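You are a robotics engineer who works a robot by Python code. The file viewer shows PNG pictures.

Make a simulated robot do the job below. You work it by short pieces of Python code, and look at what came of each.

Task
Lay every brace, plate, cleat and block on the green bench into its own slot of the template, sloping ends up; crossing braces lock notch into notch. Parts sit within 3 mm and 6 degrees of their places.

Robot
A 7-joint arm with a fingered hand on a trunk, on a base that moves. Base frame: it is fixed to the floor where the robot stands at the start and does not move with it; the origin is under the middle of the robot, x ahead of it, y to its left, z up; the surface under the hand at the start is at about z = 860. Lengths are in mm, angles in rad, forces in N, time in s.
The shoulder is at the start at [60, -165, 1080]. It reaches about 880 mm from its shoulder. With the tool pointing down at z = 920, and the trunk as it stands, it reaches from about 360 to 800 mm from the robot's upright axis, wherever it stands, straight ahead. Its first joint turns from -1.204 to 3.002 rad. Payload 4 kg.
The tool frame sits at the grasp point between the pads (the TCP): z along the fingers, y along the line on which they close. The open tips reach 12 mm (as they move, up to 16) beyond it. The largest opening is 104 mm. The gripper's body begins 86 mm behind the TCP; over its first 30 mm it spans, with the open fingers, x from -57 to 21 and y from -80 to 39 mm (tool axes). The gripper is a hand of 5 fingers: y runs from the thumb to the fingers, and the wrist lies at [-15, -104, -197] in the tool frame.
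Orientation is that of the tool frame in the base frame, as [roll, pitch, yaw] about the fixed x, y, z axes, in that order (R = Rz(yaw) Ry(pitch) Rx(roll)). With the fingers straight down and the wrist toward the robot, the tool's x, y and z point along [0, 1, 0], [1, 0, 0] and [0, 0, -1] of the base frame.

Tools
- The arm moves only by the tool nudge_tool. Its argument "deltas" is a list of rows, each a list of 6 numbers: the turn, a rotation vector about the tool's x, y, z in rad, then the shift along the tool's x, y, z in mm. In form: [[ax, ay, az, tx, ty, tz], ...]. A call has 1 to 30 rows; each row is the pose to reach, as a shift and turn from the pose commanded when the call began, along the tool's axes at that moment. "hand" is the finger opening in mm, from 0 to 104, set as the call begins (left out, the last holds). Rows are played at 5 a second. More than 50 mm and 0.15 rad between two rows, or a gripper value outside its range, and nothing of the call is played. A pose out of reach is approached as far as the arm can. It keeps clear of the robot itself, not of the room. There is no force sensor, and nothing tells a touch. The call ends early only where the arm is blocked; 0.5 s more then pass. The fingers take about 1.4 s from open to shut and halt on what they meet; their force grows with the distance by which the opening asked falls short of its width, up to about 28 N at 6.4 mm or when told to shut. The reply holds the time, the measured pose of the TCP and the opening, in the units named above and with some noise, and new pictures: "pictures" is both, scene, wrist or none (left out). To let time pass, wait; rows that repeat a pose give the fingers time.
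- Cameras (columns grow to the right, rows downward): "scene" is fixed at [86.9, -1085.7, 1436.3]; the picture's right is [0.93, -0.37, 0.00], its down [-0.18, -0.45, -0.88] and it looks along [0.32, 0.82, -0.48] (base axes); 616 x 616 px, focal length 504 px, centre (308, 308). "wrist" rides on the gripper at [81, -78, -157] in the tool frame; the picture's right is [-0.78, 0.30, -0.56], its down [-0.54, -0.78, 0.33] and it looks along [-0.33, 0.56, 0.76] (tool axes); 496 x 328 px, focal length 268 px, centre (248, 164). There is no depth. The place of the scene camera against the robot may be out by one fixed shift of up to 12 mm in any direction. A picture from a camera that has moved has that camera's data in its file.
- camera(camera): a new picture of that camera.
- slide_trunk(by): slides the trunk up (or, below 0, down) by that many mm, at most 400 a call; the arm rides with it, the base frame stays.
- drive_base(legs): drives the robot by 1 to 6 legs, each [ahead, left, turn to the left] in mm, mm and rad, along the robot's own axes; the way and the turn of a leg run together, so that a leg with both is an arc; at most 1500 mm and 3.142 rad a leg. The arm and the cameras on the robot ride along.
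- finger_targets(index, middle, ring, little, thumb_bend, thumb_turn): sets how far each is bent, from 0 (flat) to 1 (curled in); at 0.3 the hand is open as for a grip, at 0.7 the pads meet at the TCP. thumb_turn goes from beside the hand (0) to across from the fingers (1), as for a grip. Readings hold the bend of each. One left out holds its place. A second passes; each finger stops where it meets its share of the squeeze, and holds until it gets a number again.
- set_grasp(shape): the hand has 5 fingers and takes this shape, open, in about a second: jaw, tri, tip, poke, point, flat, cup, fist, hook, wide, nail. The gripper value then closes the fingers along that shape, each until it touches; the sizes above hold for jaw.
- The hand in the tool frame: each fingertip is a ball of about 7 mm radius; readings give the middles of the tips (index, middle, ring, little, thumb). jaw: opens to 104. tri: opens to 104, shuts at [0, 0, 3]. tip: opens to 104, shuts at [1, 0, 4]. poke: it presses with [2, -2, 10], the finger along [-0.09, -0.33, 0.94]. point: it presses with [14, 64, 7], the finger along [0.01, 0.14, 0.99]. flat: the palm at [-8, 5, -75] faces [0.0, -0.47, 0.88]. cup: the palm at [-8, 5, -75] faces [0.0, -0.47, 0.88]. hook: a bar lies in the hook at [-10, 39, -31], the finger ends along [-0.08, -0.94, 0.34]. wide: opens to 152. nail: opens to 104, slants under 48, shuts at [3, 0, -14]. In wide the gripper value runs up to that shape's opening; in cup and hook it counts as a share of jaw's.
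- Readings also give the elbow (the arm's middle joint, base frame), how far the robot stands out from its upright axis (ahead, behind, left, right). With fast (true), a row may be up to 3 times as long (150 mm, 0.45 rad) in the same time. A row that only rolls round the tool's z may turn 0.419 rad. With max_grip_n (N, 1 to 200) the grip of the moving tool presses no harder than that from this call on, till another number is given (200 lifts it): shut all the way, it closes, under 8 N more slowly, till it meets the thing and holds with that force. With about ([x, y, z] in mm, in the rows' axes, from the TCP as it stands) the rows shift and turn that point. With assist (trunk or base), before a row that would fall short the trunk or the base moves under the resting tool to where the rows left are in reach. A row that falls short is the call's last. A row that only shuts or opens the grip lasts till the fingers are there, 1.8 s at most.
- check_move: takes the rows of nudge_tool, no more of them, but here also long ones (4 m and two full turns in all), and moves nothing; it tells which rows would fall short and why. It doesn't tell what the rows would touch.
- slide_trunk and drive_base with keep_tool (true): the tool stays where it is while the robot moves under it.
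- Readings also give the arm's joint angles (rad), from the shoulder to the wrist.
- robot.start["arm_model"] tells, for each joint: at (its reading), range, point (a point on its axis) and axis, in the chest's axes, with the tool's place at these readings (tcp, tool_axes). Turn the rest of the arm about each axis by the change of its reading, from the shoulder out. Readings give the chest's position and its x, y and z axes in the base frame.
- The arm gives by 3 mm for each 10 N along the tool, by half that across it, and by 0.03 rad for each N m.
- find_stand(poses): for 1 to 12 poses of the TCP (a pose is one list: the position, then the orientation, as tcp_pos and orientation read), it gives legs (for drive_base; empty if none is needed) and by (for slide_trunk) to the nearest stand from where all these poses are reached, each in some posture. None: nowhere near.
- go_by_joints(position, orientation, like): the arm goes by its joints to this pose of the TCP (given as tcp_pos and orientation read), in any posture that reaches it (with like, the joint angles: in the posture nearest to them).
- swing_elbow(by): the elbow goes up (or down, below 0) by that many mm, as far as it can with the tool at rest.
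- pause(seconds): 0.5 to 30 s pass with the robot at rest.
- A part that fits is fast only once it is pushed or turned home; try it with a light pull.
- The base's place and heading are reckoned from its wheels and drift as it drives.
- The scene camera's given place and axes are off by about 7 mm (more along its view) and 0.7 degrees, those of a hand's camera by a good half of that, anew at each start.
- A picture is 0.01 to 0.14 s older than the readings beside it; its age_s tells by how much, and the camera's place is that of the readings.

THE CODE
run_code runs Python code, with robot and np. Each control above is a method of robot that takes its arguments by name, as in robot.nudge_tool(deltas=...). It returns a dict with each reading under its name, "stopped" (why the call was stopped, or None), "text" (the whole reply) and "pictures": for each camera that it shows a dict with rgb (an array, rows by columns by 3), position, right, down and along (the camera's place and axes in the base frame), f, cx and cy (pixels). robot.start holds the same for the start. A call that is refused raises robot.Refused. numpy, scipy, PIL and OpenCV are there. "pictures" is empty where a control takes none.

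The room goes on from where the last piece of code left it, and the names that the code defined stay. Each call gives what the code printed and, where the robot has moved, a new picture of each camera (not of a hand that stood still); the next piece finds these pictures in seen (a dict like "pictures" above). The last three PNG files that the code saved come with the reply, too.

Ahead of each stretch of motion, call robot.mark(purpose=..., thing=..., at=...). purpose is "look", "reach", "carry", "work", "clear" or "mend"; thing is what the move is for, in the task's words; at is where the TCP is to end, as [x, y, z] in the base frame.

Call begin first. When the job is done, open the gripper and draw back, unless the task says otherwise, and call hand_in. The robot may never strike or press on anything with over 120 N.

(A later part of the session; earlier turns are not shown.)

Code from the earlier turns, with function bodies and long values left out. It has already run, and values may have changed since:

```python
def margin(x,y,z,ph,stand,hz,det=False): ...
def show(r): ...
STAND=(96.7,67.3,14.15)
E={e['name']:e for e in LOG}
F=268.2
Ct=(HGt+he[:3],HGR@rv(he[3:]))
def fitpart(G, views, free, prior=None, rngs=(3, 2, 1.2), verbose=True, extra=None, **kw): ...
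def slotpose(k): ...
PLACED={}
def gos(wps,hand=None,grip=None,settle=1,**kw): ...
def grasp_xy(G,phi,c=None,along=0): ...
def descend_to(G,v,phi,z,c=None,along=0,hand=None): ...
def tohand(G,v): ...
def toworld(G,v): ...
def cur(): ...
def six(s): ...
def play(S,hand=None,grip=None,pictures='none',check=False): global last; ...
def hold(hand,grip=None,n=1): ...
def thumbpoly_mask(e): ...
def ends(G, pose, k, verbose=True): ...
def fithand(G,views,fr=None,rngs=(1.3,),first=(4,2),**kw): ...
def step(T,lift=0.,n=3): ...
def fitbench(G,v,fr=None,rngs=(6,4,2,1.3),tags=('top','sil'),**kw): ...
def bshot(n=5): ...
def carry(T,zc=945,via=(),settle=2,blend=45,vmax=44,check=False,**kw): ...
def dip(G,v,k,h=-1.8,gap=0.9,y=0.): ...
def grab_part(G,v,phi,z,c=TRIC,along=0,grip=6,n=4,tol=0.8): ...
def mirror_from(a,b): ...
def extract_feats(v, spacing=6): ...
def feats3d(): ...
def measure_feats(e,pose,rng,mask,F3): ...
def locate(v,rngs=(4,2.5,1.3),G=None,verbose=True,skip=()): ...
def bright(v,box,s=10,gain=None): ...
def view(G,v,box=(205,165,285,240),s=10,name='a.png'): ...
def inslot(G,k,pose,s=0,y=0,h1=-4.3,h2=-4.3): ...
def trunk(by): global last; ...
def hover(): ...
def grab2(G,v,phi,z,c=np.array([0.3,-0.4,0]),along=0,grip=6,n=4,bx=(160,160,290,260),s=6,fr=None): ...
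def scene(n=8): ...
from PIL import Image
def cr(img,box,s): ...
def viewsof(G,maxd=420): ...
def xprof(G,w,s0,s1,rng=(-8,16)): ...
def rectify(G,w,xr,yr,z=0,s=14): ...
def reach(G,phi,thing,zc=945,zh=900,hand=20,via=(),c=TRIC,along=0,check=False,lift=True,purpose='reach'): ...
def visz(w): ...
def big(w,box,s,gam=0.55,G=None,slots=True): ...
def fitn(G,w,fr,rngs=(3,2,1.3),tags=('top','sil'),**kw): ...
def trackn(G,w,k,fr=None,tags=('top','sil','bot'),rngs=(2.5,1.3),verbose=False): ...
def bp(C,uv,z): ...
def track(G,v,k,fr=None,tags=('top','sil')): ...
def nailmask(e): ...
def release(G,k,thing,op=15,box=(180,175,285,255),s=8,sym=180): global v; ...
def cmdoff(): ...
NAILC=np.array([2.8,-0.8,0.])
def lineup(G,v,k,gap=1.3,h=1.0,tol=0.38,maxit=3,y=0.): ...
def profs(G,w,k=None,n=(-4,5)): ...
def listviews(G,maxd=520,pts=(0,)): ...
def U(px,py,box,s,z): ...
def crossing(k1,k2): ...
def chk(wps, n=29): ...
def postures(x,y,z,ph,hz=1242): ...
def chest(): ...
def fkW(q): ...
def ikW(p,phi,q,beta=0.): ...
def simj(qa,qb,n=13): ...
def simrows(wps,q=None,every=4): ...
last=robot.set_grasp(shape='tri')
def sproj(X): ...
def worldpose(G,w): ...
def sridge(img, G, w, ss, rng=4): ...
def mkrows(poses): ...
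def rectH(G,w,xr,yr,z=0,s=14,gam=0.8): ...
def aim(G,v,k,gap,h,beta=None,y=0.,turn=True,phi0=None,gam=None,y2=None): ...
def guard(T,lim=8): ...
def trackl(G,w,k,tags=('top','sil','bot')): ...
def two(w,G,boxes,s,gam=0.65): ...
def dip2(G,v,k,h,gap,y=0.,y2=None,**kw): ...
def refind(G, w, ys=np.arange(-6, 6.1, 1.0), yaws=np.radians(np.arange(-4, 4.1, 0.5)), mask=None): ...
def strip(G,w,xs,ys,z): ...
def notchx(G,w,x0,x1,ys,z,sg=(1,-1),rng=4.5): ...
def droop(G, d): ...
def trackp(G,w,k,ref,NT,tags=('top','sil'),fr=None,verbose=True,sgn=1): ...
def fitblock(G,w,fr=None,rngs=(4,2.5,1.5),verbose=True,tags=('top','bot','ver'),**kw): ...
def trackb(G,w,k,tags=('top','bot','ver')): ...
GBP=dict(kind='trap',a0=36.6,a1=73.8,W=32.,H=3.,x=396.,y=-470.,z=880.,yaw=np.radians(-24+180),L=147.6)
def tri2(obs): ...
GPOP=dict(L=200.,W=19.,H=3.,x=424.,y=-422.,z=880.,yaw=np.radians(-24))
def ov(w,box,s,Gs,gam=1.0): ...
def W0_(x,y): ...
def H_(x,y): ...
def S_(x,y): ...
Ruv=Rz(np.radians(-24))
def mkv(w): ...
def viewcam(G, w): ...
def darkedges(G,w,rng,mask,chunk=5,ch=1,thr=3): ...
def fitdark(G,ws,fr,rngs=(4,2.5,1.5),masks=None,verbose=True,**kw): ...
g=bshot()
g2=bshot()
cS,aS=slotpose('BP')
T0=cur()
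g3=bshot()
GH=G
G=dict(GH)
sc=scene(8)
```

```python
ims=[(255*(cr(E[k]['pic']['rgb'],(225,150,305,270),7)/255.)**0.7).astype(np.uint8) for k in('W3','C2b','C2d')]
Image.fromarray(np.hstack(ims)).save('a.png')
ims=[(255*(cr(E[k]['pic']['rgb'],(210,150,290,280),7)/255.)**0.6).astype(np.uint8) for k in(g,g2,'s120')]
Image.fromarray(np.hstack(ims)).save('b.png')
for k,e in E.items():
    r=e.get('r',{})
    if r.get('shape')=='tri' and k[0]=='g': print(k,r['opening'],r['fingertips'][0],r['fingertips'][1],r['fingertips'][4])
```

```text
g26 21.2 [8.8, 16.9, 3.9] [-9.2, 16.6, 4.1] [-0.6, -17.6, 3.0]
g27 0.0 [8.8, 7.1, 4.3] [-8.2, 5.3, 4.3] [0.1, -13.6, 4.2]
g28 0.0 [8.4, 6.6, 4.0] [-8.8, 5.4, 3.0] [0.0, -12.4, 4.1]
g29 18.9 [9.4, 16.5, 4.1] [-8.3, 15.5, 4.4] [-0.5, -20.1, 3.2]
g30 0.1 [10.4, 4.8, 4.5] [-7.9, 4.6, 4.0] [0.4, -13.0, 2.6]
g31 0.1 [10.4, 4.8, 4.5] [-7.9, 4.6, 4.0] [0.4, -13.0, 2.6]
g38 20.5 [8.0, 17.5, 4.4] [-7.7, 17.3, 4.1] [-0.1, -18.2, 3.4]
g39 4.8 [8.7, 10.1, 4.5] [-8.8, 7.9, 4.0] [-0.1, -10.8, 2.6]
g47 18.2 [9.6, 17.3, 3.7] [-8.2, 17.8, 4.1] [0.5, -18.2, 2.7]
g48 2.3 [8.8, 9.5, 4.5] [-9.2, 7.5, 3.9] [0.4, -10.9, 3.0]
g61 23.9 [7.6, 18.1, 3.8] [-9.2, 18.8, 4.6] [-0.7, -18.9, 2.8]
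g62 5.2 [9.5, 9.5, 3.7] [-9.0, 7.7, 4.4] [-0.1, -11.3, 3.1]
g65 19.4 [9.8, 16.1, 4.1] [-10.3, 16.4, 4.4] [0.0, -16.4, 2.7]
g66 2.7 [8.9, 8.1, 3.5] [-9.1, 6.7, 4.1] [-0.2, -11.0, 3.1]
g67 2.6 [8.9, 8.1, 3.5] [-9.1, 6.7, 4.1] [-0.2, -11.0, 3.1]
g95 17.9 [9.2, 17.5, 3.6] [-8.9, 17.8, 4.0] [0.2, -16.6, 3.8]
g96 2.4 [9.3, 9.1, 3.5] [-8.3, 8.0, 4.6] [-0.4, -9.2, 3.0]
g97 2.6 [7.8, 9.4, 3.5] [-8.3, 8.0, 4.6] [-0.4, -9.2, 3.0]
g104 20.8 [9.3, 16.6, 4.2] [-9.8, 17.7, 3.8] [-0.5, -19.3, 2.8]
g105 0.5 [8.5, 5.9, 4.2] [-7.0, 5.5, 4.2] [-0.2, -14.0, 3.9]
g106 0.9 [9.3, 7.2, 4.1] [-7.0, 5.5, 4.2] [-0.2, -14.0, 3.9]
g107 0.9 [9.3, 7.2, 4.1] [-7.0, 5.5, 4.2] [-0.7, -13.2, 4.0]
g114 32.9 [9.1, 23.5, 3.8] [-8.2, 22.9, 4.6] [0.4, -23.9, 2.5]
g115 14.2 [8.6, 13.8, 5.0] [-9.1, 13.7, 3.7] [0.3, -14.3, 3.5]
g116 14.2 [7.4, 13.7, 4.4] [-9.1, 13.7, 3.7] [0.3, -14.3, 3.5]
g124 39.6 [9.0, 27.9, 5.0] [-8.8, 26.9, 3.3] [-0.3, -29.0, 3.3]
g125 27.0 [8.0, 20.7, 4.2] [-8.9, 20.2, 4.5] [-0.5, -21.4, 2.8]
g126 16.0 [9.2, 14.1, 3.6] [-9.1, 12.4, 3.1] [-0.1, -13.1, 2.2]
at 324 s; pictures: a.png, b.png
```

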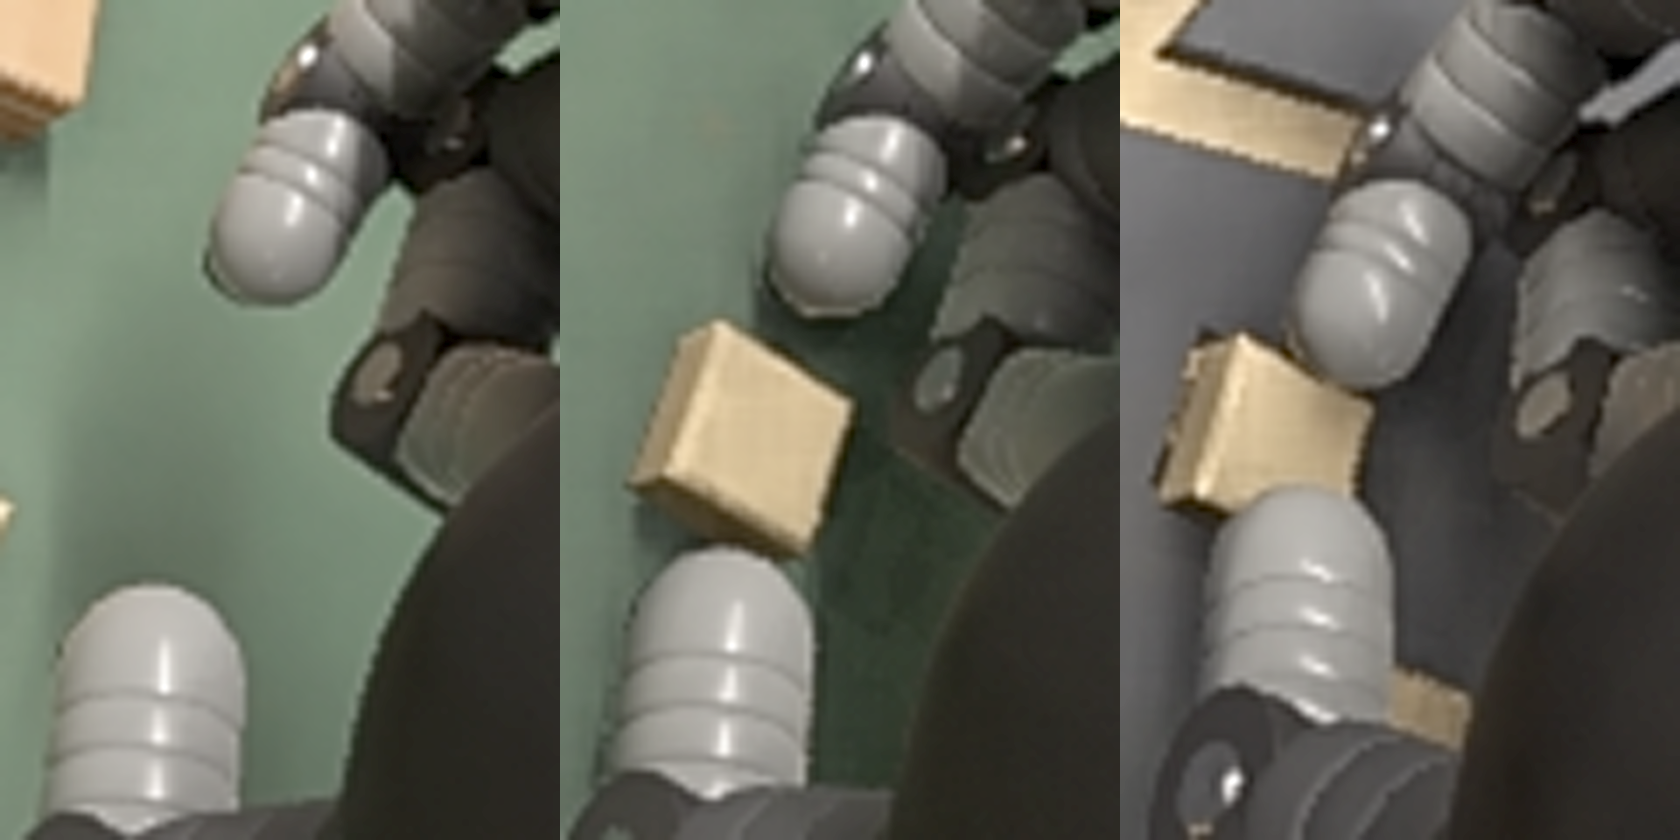

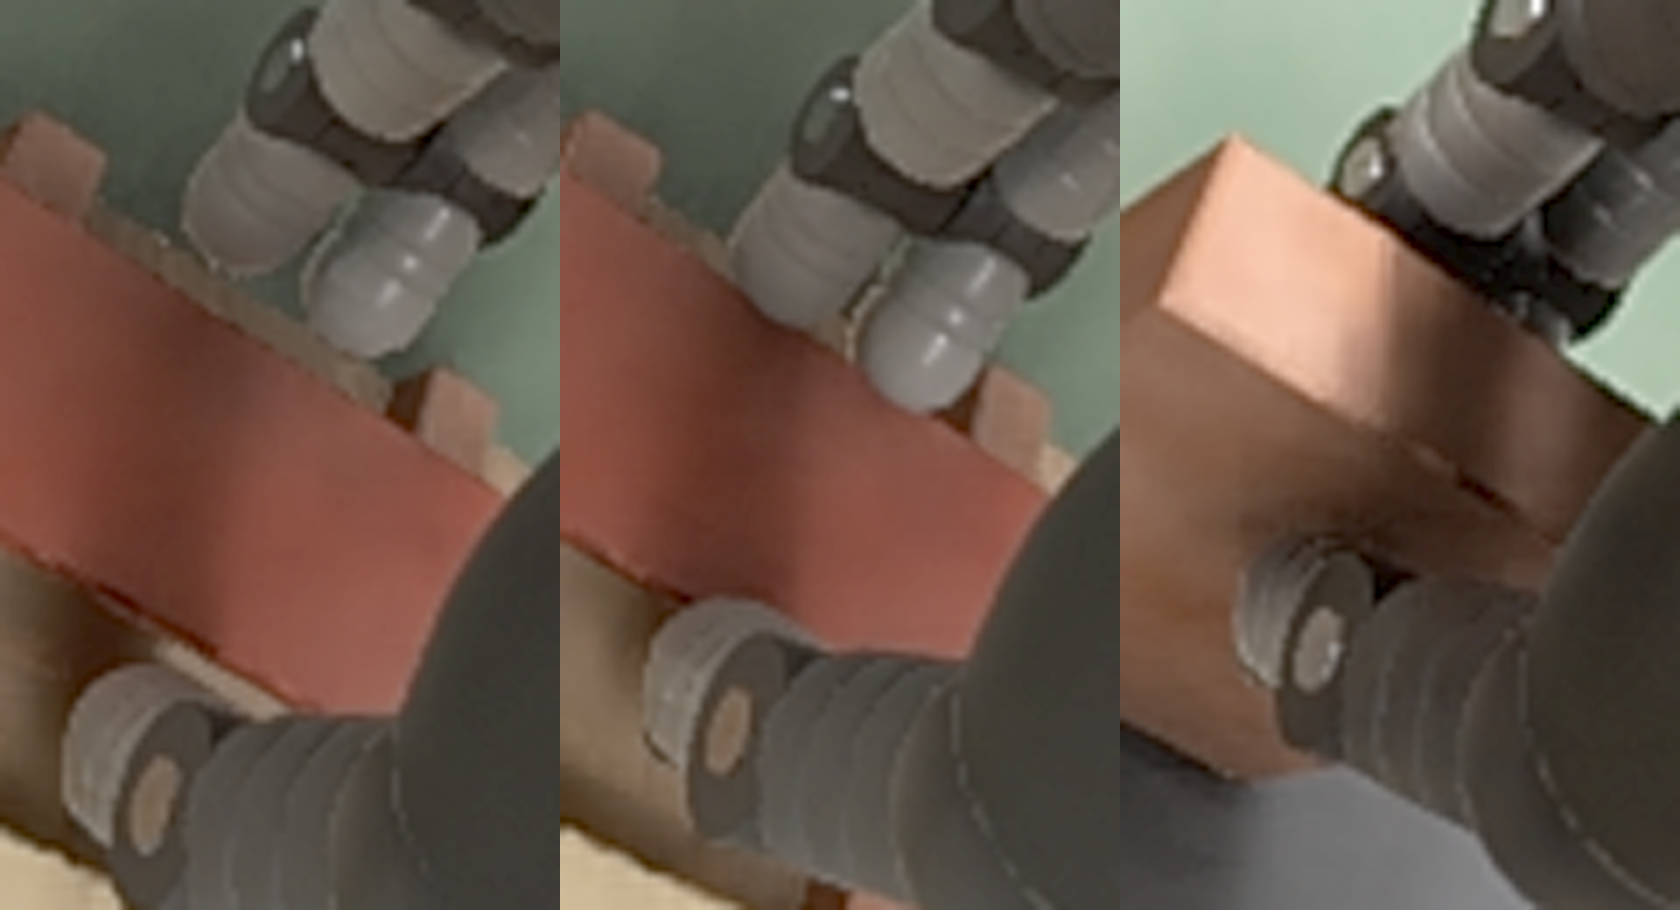

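```python
def ray_x(uv,x):
    d=Ct[1]@np.array([(uv[0]-248)/F,(uv[1]-164)/F,1]); return Ct[0]+d*(x-Ct[0][0])/d[0]
for x in (8,10,12): print('index joint',np.round(ray_x((268.2,160.),x),1),'thumb joint',np.round(ray_x((238.6,262.1),x),1))
print('tri: index',[np.round(ray_x((210+292/7,150+68/7),x),1) for x in(15,17)],'thumb',[np.round(ray_x((210+155/7,150+803/7),x),1) for x in (7,9)])
GBP.update(yaw=np.radians(151.5),x=400.,y=-463.5); fitdark(GBP,[g3],dict(x=4,y=4,yaw=.06),rngs=(6,4,2,1.5))
fitpart(GPOP,[g3],dict(x=3,y=3,yaw=.03),rngs=(3,2,1.3),chunk=5,thr=6,mask=mkv(g3))
Image.fromarray(ov(g3,(20,130,330,328),5,[GBP,GPOP],0.8)).save('b.png')
print(Ruv.T@(np.array([GPOP['x']-GBP['x'],GPOP['y']-GBP['y'],0])))
```

```text
index joint [  8.   37.6 -18.9] thumb joint [  8.  -36.4 -22.3]
index joint [ 10.   34.6 -22.5] thumb joint [ 10.  -37.4 -25.8]
index joint [ 12.   31.5 -26.1] thumb joint [ 12.  -38.5 -29.3]
tri: index [array([15. , 38. , -7.7]), array([ 17. ,  34.6, -12. ])] thumb [array([  7. , -37. , -14.4]), array([  9. , -38. , -18.1])]
n 32 med 0.04 sides [11  0  8 13] x 400.95(0.09) y -461.71(0.06) yaw 151.21(0.09)
n 85 med 0.11 out 3 | x 421.72(0.04) y -420.98(0.03) yaw -24.02(0.02)deg
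[ 2.41181082 45.65625933  0.        ]
at 324 s; pictures: b.png
```

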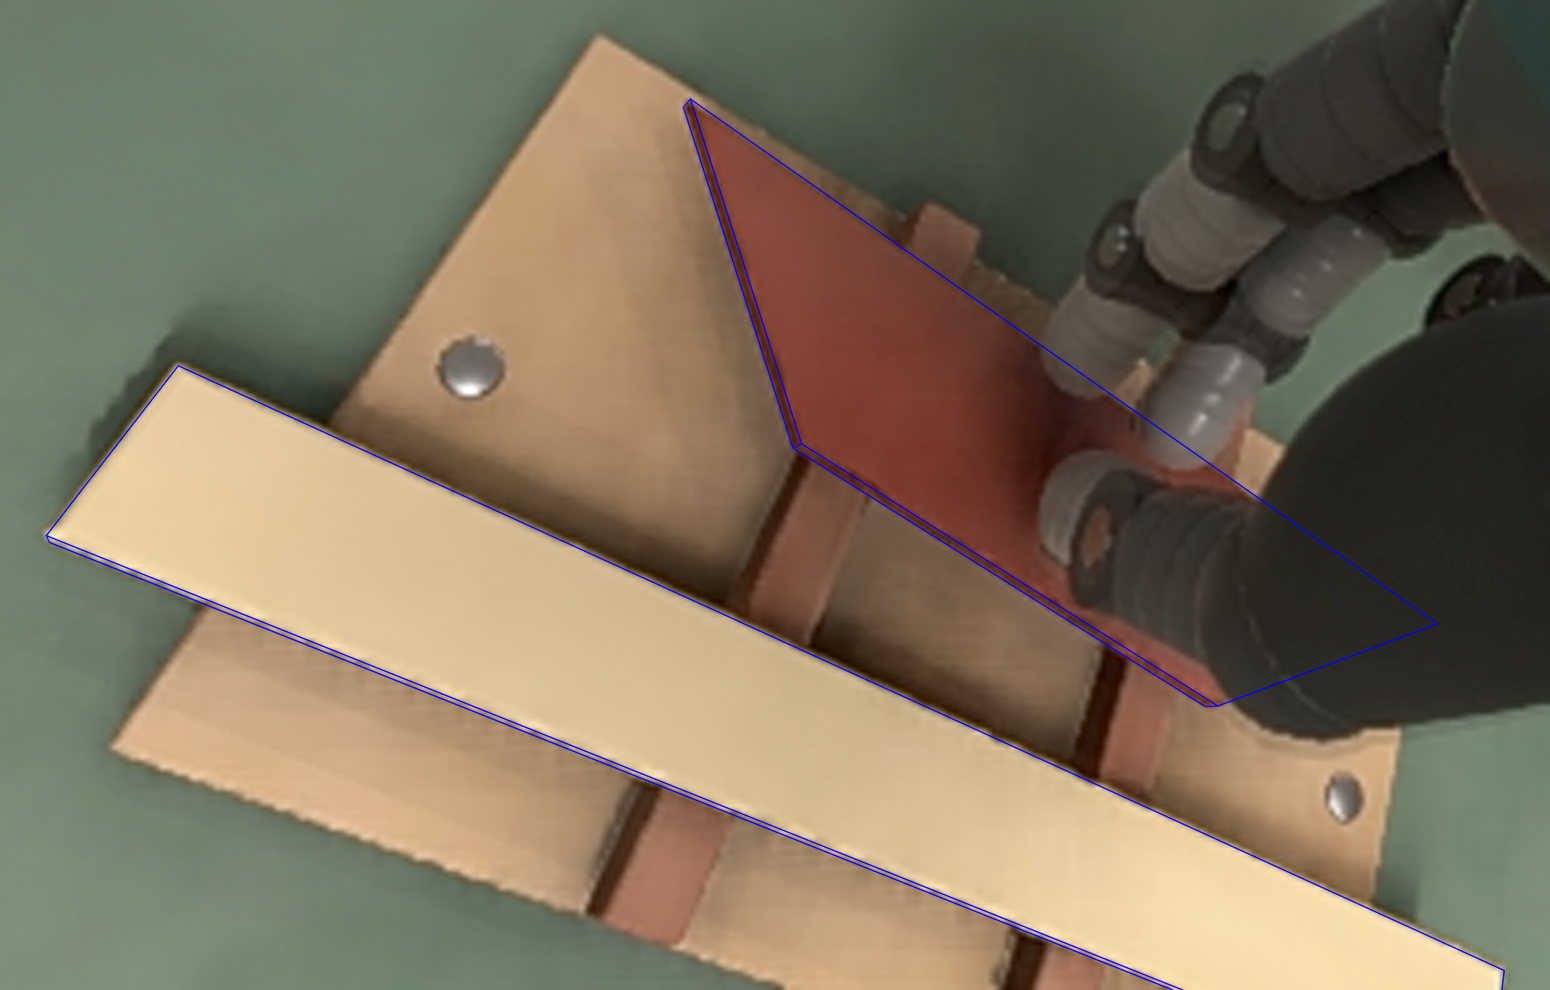

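```python
hz=chest()[0][2]
for k in('POP','TR','NB'):
    c,a=slotpose(k)
    for ph in(-114,66):
        print(k,ph,np.round(c),[np.round(x,2) for x in margin(c[0],c[1],885 if k!='NB' else 960,ph,STAND,hz,True)])
c,a=slotpose('POP')
wp=[(420,-421,915,-114),(520,-200,925,-114),(c[0],c[1],915,-114),(c[0],c[1],882,-114)]
simrows(wp); chk(wp)
wp=[(420,-421,915,-114),(560,-200,925,-40),(560,-30,925,40),(c[0],c[1],915,66),(c[0],c[1],882,66)]
simrows(wp); chk(wp)
```

```text
POP -114 [491.  27. 886.] [np.float64(0.3), array([ 1.59,  0.52, -2.12,  1.9 ,  1.7 , -1.64, -2.7 ]), array([ 363.14, -315.65,   -2.6 ])]
POP 66 [491.  27. 886.] [np.float64(0.24), array([ 1.39,  1.27, -1.99,  2.28,  0.88, -0.55,  0.37]), array([ 174.31, -480.37,  -29.01])]
TR -114 [500.  48. 886.] [np.float64(0.29), array([ 1.57,  0.47, -2.08,  1.83,  1.72, -1.66, -2.71]), array([ 370.84, -299.26,   -8.18])]
TR 66 [500.  48. 886.] [np.float64(0.27), array([ 1.61,  1.14, -2.23,  2.25,  0.78, -0.49,  0.57]), array([ 215.95, -463.55,   -6.27])]
NB -114 [476.  -5. 886.] [np.float64(0.3), array([ 1.83,  0.63, -2.16,  2.09,  1.83, -1.67, -2.7 ]), array([ 337.53, -348.27,   61.68])]
NB 66 [476.  -5. 886.] [np.float64(0.09), array([ 0.27,  1.44, -0.58,  2.42,  1.25, -0.82,  0.02]), array([  90.79, -496.62,  -48.43])]
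[ 410. -446.  903. -114.] [ 1.14  1.93 -1.75  1.99  1.   -1.47  2.5 ] [ 184. -412. 1282.] 
[ 449. -356.  918. -114.] [ 1.18  1.75 -1.68  2.11  1.07 -1.7   2.69] [ 238. -412. 1258.] 
[ 490. -266.  922. -114.] [ 1.23  1.49 -1.63  2.11  1.18 -1.87  2.9 ] [ 319. -391. 1227.] 
[ 509. -220.  924. -114.] [ 1.14  1.35 -1.5   2.08  1.22 -1.96  2.95] [ 358. -370. 1206.] FAIL
would fall short: row 10, 11, 12, 13, 14, 15, 16, 17, 18 (row 10: joint 6, 7 at its end (1 is at the shoulder); short by 27.0 mm and 0.0 rad; another posture of the arm reaches the last pose; with assist the robot looks for a place from which the rows are in reach) [ 516. -178.  924. -114.    0.    0.]
[ 410. -446.  903. -114.] [ 1.14  1.93 -1.75  1.99  1.   -1.47  2.5 ] [ 184. -412. 1282.] 
[ 445. -382.  917. -101.] [ 1.14  1.85 -1.69  2.14  0.92 -1.55  2.47] [ 207. -413. 1273.] 
[ 475. -335.  919.  -85.] [ 1.14  1.78 -1.67  2.23  0.81 -1.55  2.36] [ 230. -412. 1264.] 
[ 505. -288.  921.  -69.] [ 1.13  1.7  -1.64  2.28  0.72 -1.53  2.23] [ 256. -409. 1252.] 
[ 535. -240.  923.  -53.] [ 1.14  1.61 -1.62  2.3   0.65 -1.48  2.07] [ 282. -403. 1241.] 
[ 558. -196.  925.  -38.] [ 1.15  1.54 -1.61  2.3   0.59 -1.39  1.88] [ 302. -397. 1231.] 
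[ 560. -161.  925.  -22.] [ 1.15  1.54 -1.62  2.33  0.54 -1.26  1.7 ] [ 304. -396. 1230.] 
[ 560. -127.  925.   -6.] [ 1.15  1.53 -1.62  2.35  0.53 -1.11  1.49] [ 306. -395. 1229.] 
[560. -94. 925.  10.] [ 1.16  1.51 -1.62  2.33  0.58 -0.96  1.25] [ 313. -392. 1226.] 
[560. -60. 925.  26.] [ 1.18  1.46 -1.62  2.3   0.69 -0.83  0.97] [ 327. -387. 1221.] 
[553. -26. 924.  42.] [ 1.21  1.4  -1.64  2.26  0.86 -0.73  0.64] [ 343. -379. 1216.] 
[513.   8. 918.  58.] [ 1.21  1.36 -1.67  2.31  0.96 -0.67  0.38] [ 355. -372. 1210.] 
[491.  27. 882.  66.] [ 1.15  1.29 -1.73  2.27  0.91 -0.6   0.29] [ 372. -360. 1194.] 
every row is in reach
at 324 s; pictures: scene, wrist
```

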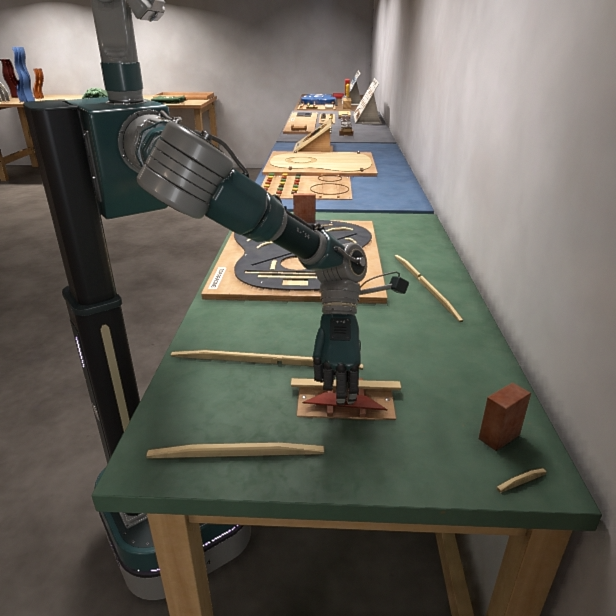

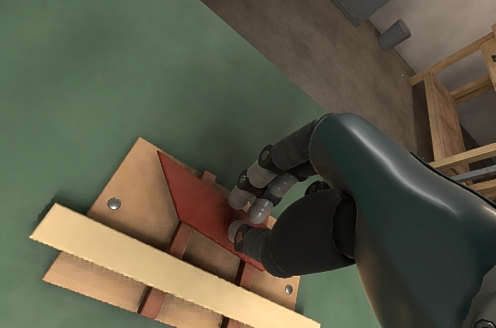

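```python
phi=np.degrees(GPOP['yaw'])-90; gx,gy=grasp_xy(GPOP,phi,NAILC); print(phi,gx,gy)
robot.mark(purpose='reach',thing='popsicle plate',at=[float(gx),float(gy),866.])
gos([(gx,gy,904,phi)],hand=40,settle=0,vstart=8,acc=12)
last=robot.set_grasp(shape='nail'); print(last['opening'],last['fingertips'])
T=cur(); S=[T+[0,0,-d,0,0,0] for d in (0,1,2,4,8,14,19,22,23)]
r=play(S,hand=27); show(r)
vP=hover(); print(E[vP]['r']['fingertips'])
fitpart(GPOP,[vP],dict(x=3,y=3,yaw=.03),rngs=(3,2,1.3),chunk=5,thr=6,mask=nailmask(E[vP]))
Image.fromarray(ov(vP,(20,90,330,328),5,[GBP,GPOP],0.8)).save('b.png')
```

```text
-114.0199870281242 418.837076931954 -420.5746849458542
t 325.5 tcp [ 417.8 -420.2  904.5] phi -114.06 z-ax [ 0.001  0.    -1.   ] open 39.2 stopped None
  q [1.136, 1.888, -1.731, 2.053, 1.007, -1.527, 2.567] elbow [195.2, -410.4, 1277.9] chest [97.0, 67.6, 1244.2]
100.3 [[-0.1, 54.8, 2.7], [-8.2, -4.6, -44.1], [-25.2, -7.3, -55.0], [-37.4, -7.7, -61.5], [0.0, -58.1, 1.7]]
t 330.1 tcp [ 418.7 -421.   881.3] phi -114.06 z-ax [ 0.     0.003 -1.   ] open 26.7 stopped None
  q [1.114, 1.852, -1.763, 2.021, 0.993, -1.484, 2.601] elbow [206.4, -412.3, 1268.9] chest [96.7, 67.7, 1240.4]
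offset [-0.7  0.4  0.4]
[[1.9, 21.3, -13.6], [-9.3, -4.6, -46.6], [-25.2, -7.3, -55.0], [-36.3, -9.0, -62.5], [1.8, -21.2, -15.1]]
n 109 med 0.13 out 9 | x 421.58(0.04) y -422.01(0.04) yaw -23.78(0.03)deg
at 330 s; pictures: scene, wrist, b.png
```

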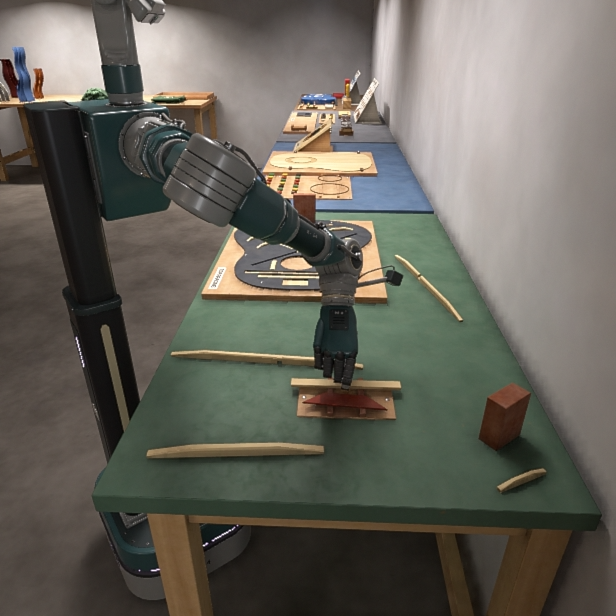

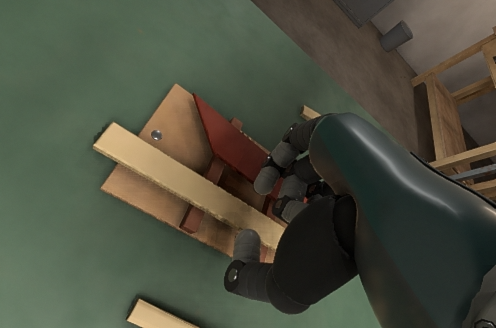

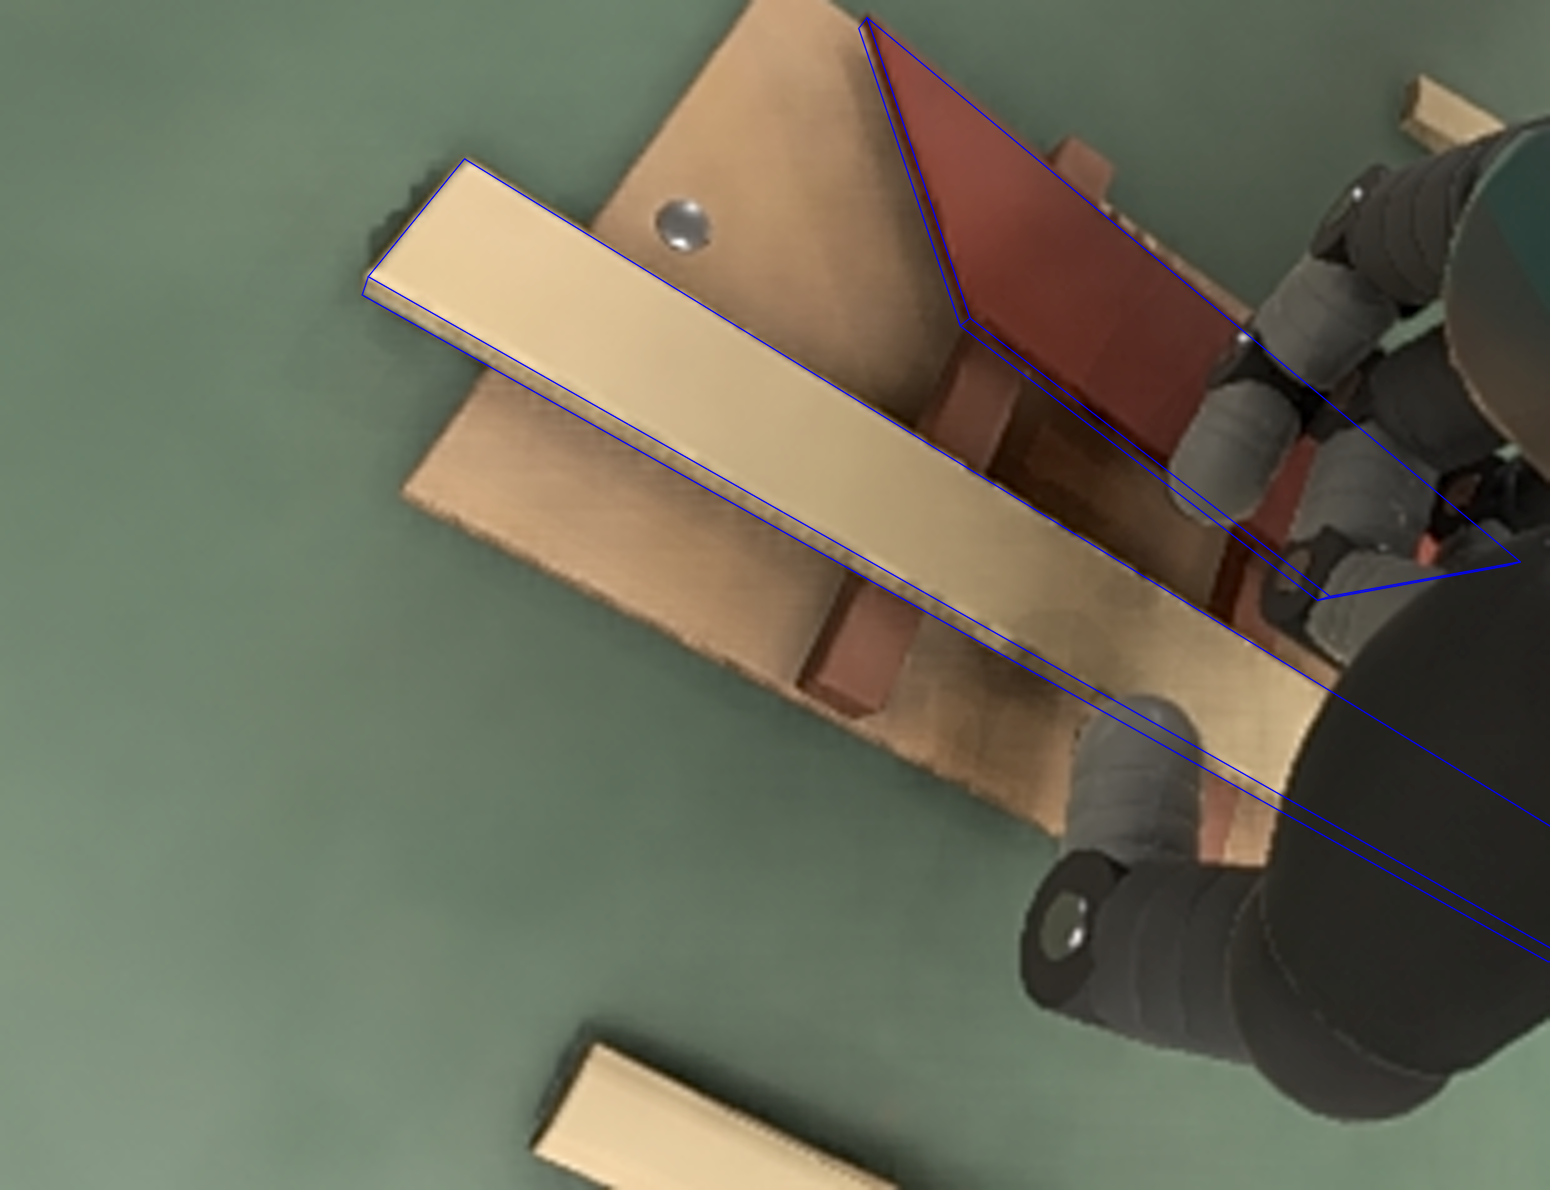

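```python
phi=np.degrees(GPOP['yaw'])-90
descend_to(GPOP,vP,phi,865.6,c=NAILC,hand=23.5)
g=bshot(); print(E[g]['pose'][0],E[g]['r']['fingertips'])
GH=tohand(GPOP,g); print({k:round(float(GH[k]),3) for k in('x','y','z','yaw','pit','rol')})
fitpart(GH,[g],dict(x=2,y=2,yaw=.02),rngs=(3,2,1.3),chunk=5,thr=6,mask=nailmask(E[g]))
G=tohand(GBP,g); fitdark(G,[g],dict(x=2,y=2,yaw=.02,z=3),masks={g:nailmask(E[g])})
Image.fromarray(ov(g,(80,90,310,290),7,[GH,G],0.8)).save('b.png')
```

```text
t 331.0 tcp [ 420.5 -422.5  867.3] phi -113.72 z-ax [-0.002  0.    -1.   ] open 24.1 stopped None
  q [1.094, 1.824, -1.791, 1.995, 0.976, -1.445, 2.618] elbow [215.5, -412.7, 1268.4] chest [96.6, 68.0, 1240.4]
[ 419.02699283 -421.71361878  866.62742688] [[2.2, 17.7, -14.4], [-9.3, -4.6, -46.6], [-24.5, -7.1, -55.8], [-36.1, -7.8, -61.5], [1.8, -19.2, -16.5]]
{'x': 2.452, 'y': -0.745, 'z': -8.034, 'yaw': -0.002, 'pit': -0.001, 'rol': 0.0}
n 105 med 0.13 out 16 | x 2.84(0.03) y -0.80(0.04) yaw -0.15(0.04)deg
n 31 med 0.05 sides [ 5  0 14 12] x -0.30(0.13) y 45.91(0.43) yaw 174.79(0.15) z -6.20(0.50)
at 331 s; pictures: scene, wrist, b.png
```

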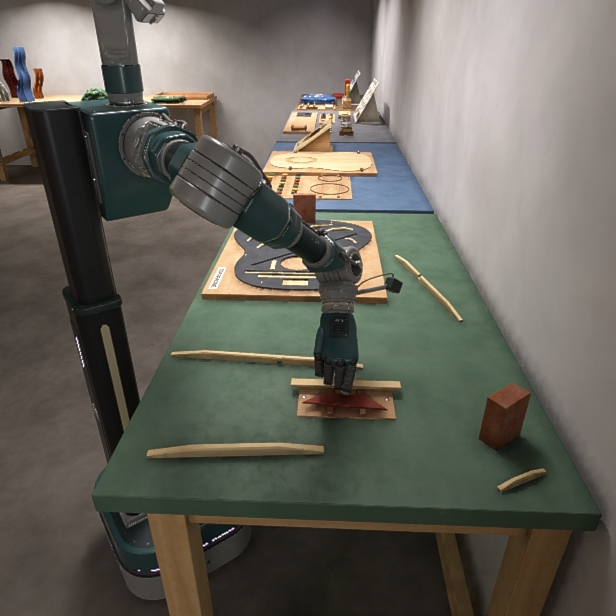

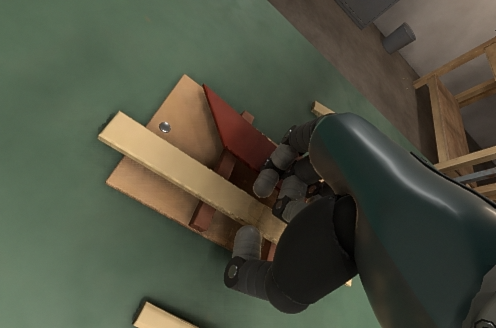

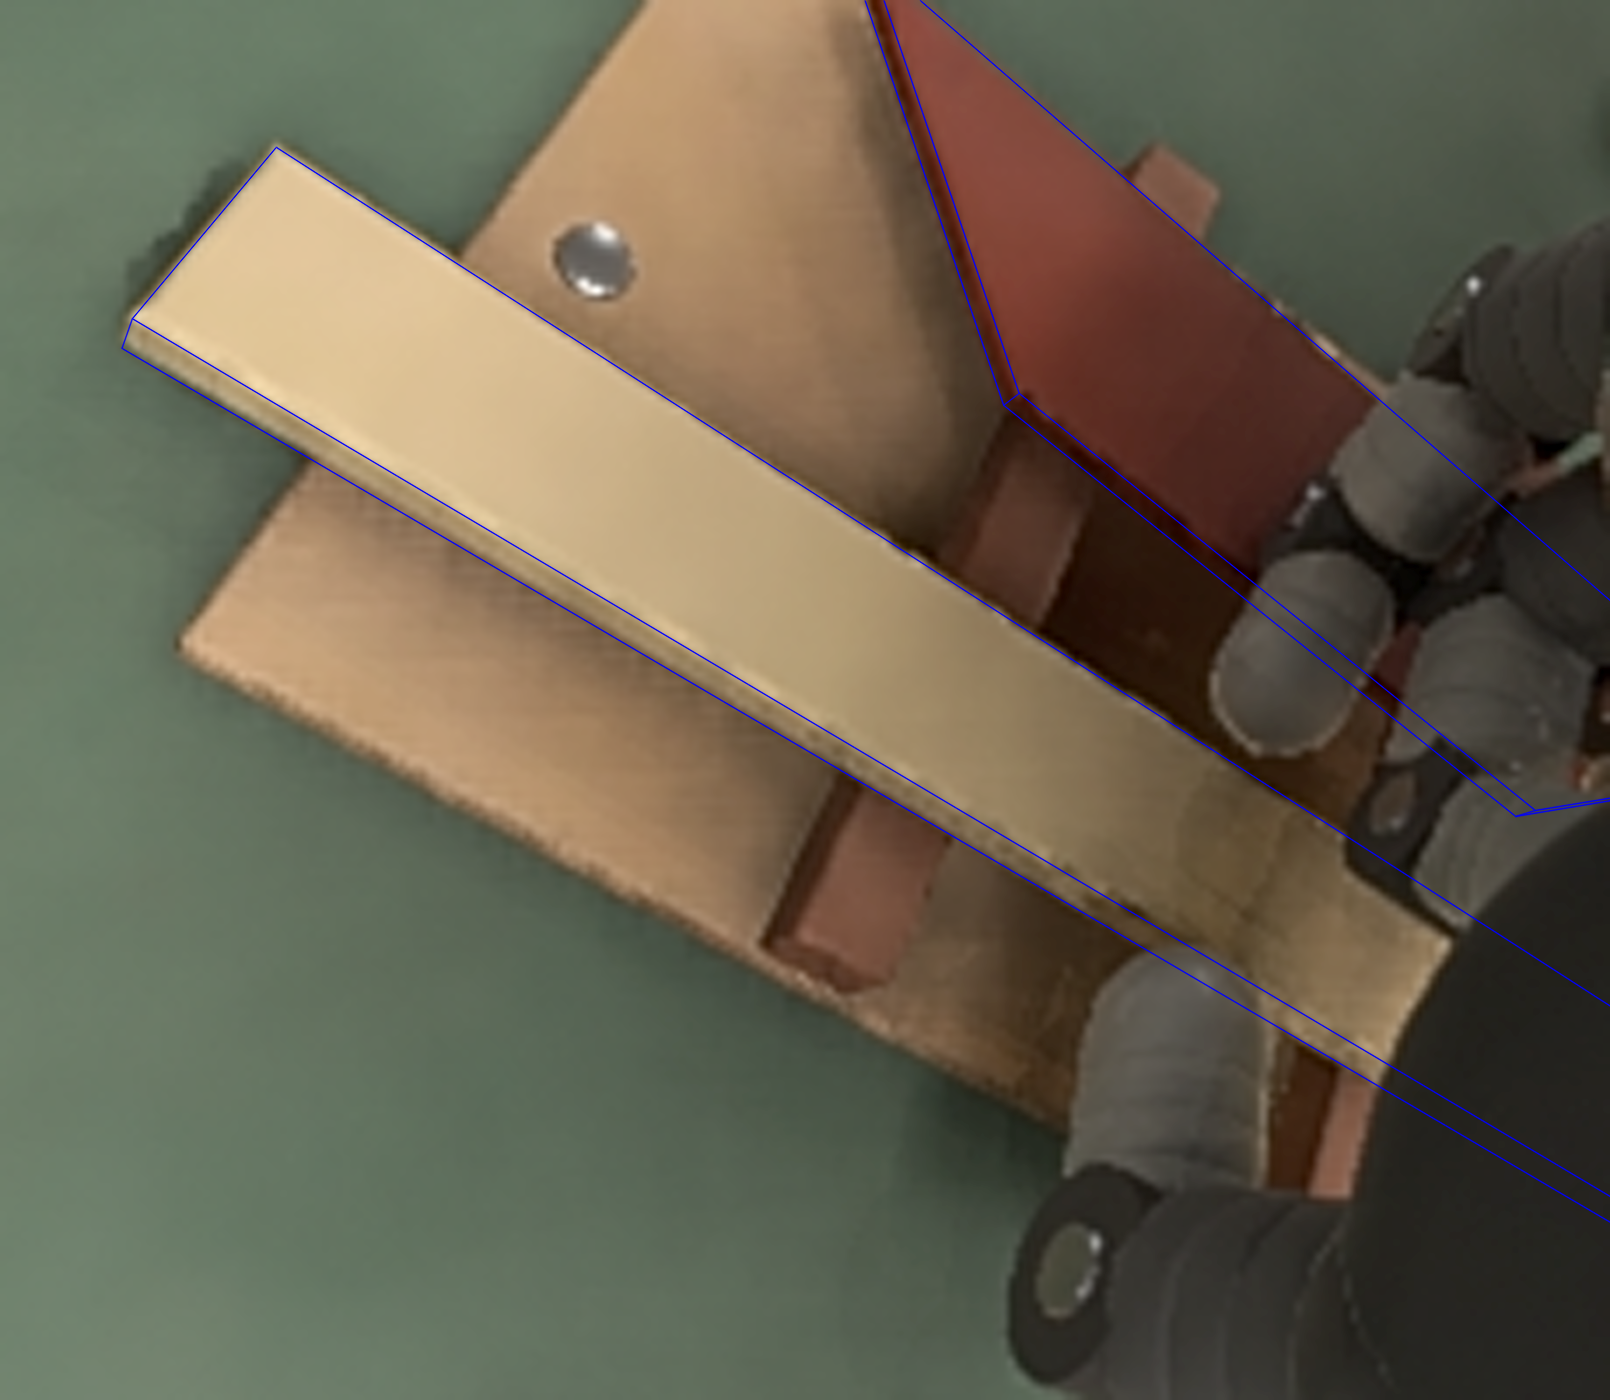

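```python
T=cur()+[0,0,-1.5,0,0,0]
r=play([T]*5,hand=0,grip=5); show(r); print(r['fingertips'])
g2=bshot(); print(E[g2]['pose'][0])
G=tohand(GBP,g2); fitdark(G,[g2],dict(x=2,y=2,yaw=.02,z=3),masks={g2:nailmask(E[g2])})
GH['z']=-8.6
fitpart(GH,[g2],dict(x=2,y=2,yaw=.02),rngs=(3,2,1.3),chunk=5,thr=6,mask=nailmask(E[g2]))
Image.fromarray(ov(g2,(80,90,370,300),6,[GH,G],0.8)).save('b.png')
```

```text
t 332.5 tcp [ 418.6 -421.8  867.3] phi -113.61 z-ax [ 0.    -0.007 -1.   ] open 15.9 stopped None
  q [1.094, 1.82, -1.791, 1.995, 0.974, -1.449, 2.621] elbow [216.2, -409.0, 1267.4] chest [95.9, 68.8, 1240.6]
[[2.8, 14.6, -13.3], [-8.4, -4.0, -53.5], [-25.0, -6.6, -62.2], [-35.7, -7.3, -66.8], [2.8, -15.1, -15.5]]
[ 418.39184999 -421.62479939  867.15828781]
n 31 med 0.08 sides [ 5  0 15 11] x -0.04(0.14) y 45.96(0.46) yaw 174.71(0.15) z -5.08(0.55)
n 99 med 0.16 out 18 | x 3.07(0.03) y -0.84(0.05) yaw 0.53(0.04)deg
at 332 s; pictures: scene, wrist, b.png
```

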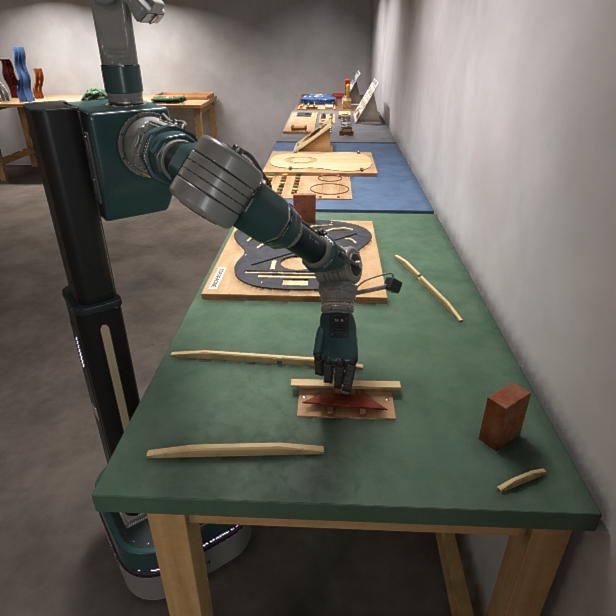

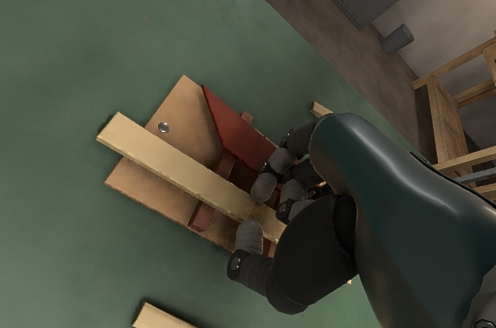

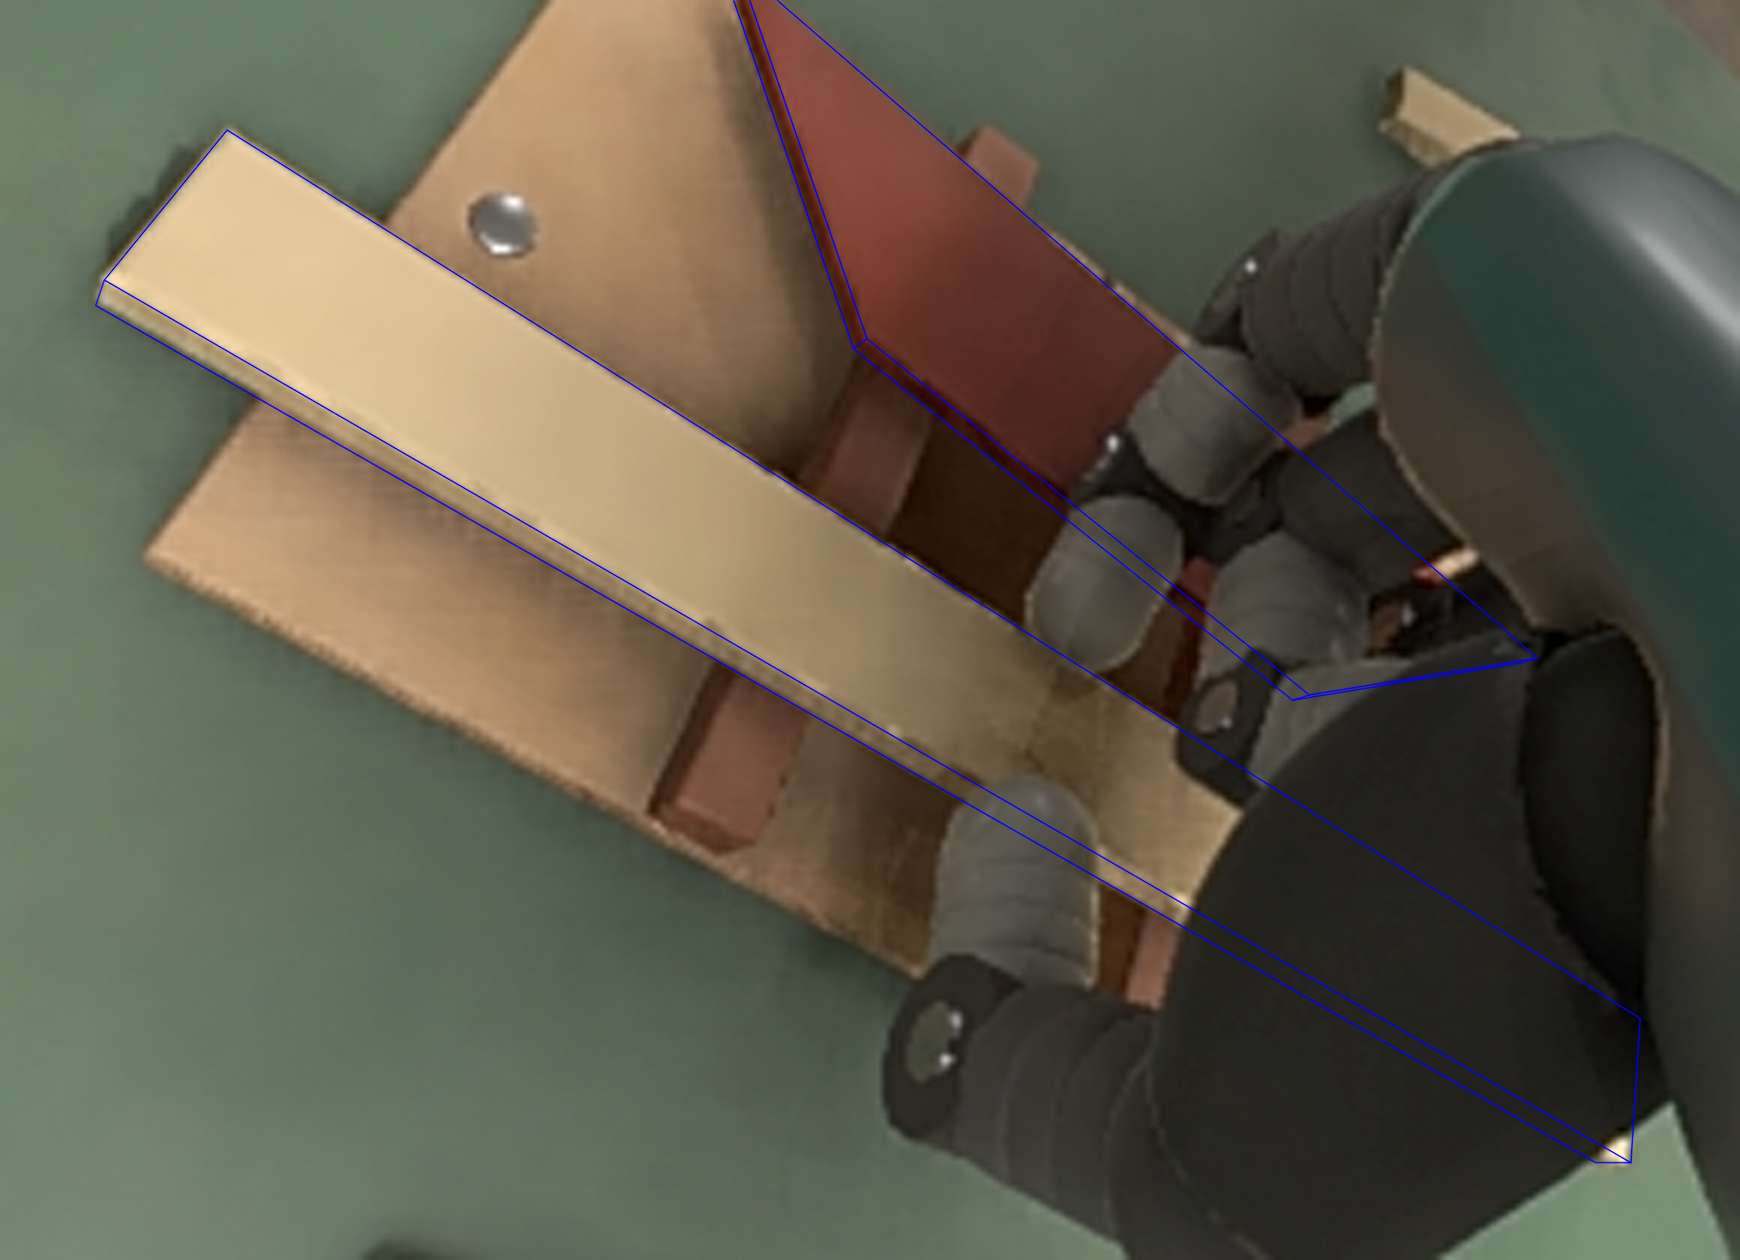

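```python
cS,aS=slotpose('POP')
robot.mark(purpose='carry',thing='popsicle plate',at=[float(cS[0]),float(cS[1]),879.])
T0=cur(); play([T0+[0,0,d,0,0,0] for d in (3,6,10,15)])
g3=bshot(); print(E[g3]['r']['opening'],E[g3]['r']['fingertips'],E[g3]['pose'][0])
G=dict(GH); fitpart(G,[g3],dict(x=2,y=2,yaw=.02,pit=.05,z=1),rngs=(3,2,1.3),chunk=5,thr=6,mask=nailmask(E[g3]))
Image.fromarray(ov(g3,(80,90,370,300),6,[G],0.8)).save('b.png')
sc=scene(8); Image.fromarray(cr(sc['rgb'],(280,355,415,425),12)).save('a.png')
```

```text
13.8 [[3.1, 13.9, -12.9], [-9.2, -3.4, -55.8], [-25.4, -6.0, -64.3], [-37.3, -5.6, -69.1], [2.7, -14.2, -14.7]] [ 419.22876097 -420.98932112  879.20891784]
n 17 med 0.31 out 3 | x 2.96(2.00) y -1.55(0.46) yaw 2.28(0.87)deg pit -1.61(1.50)deg z -9.34(0.83)
at 334 s; pictures: scene, wrist, b.png, a.png
```

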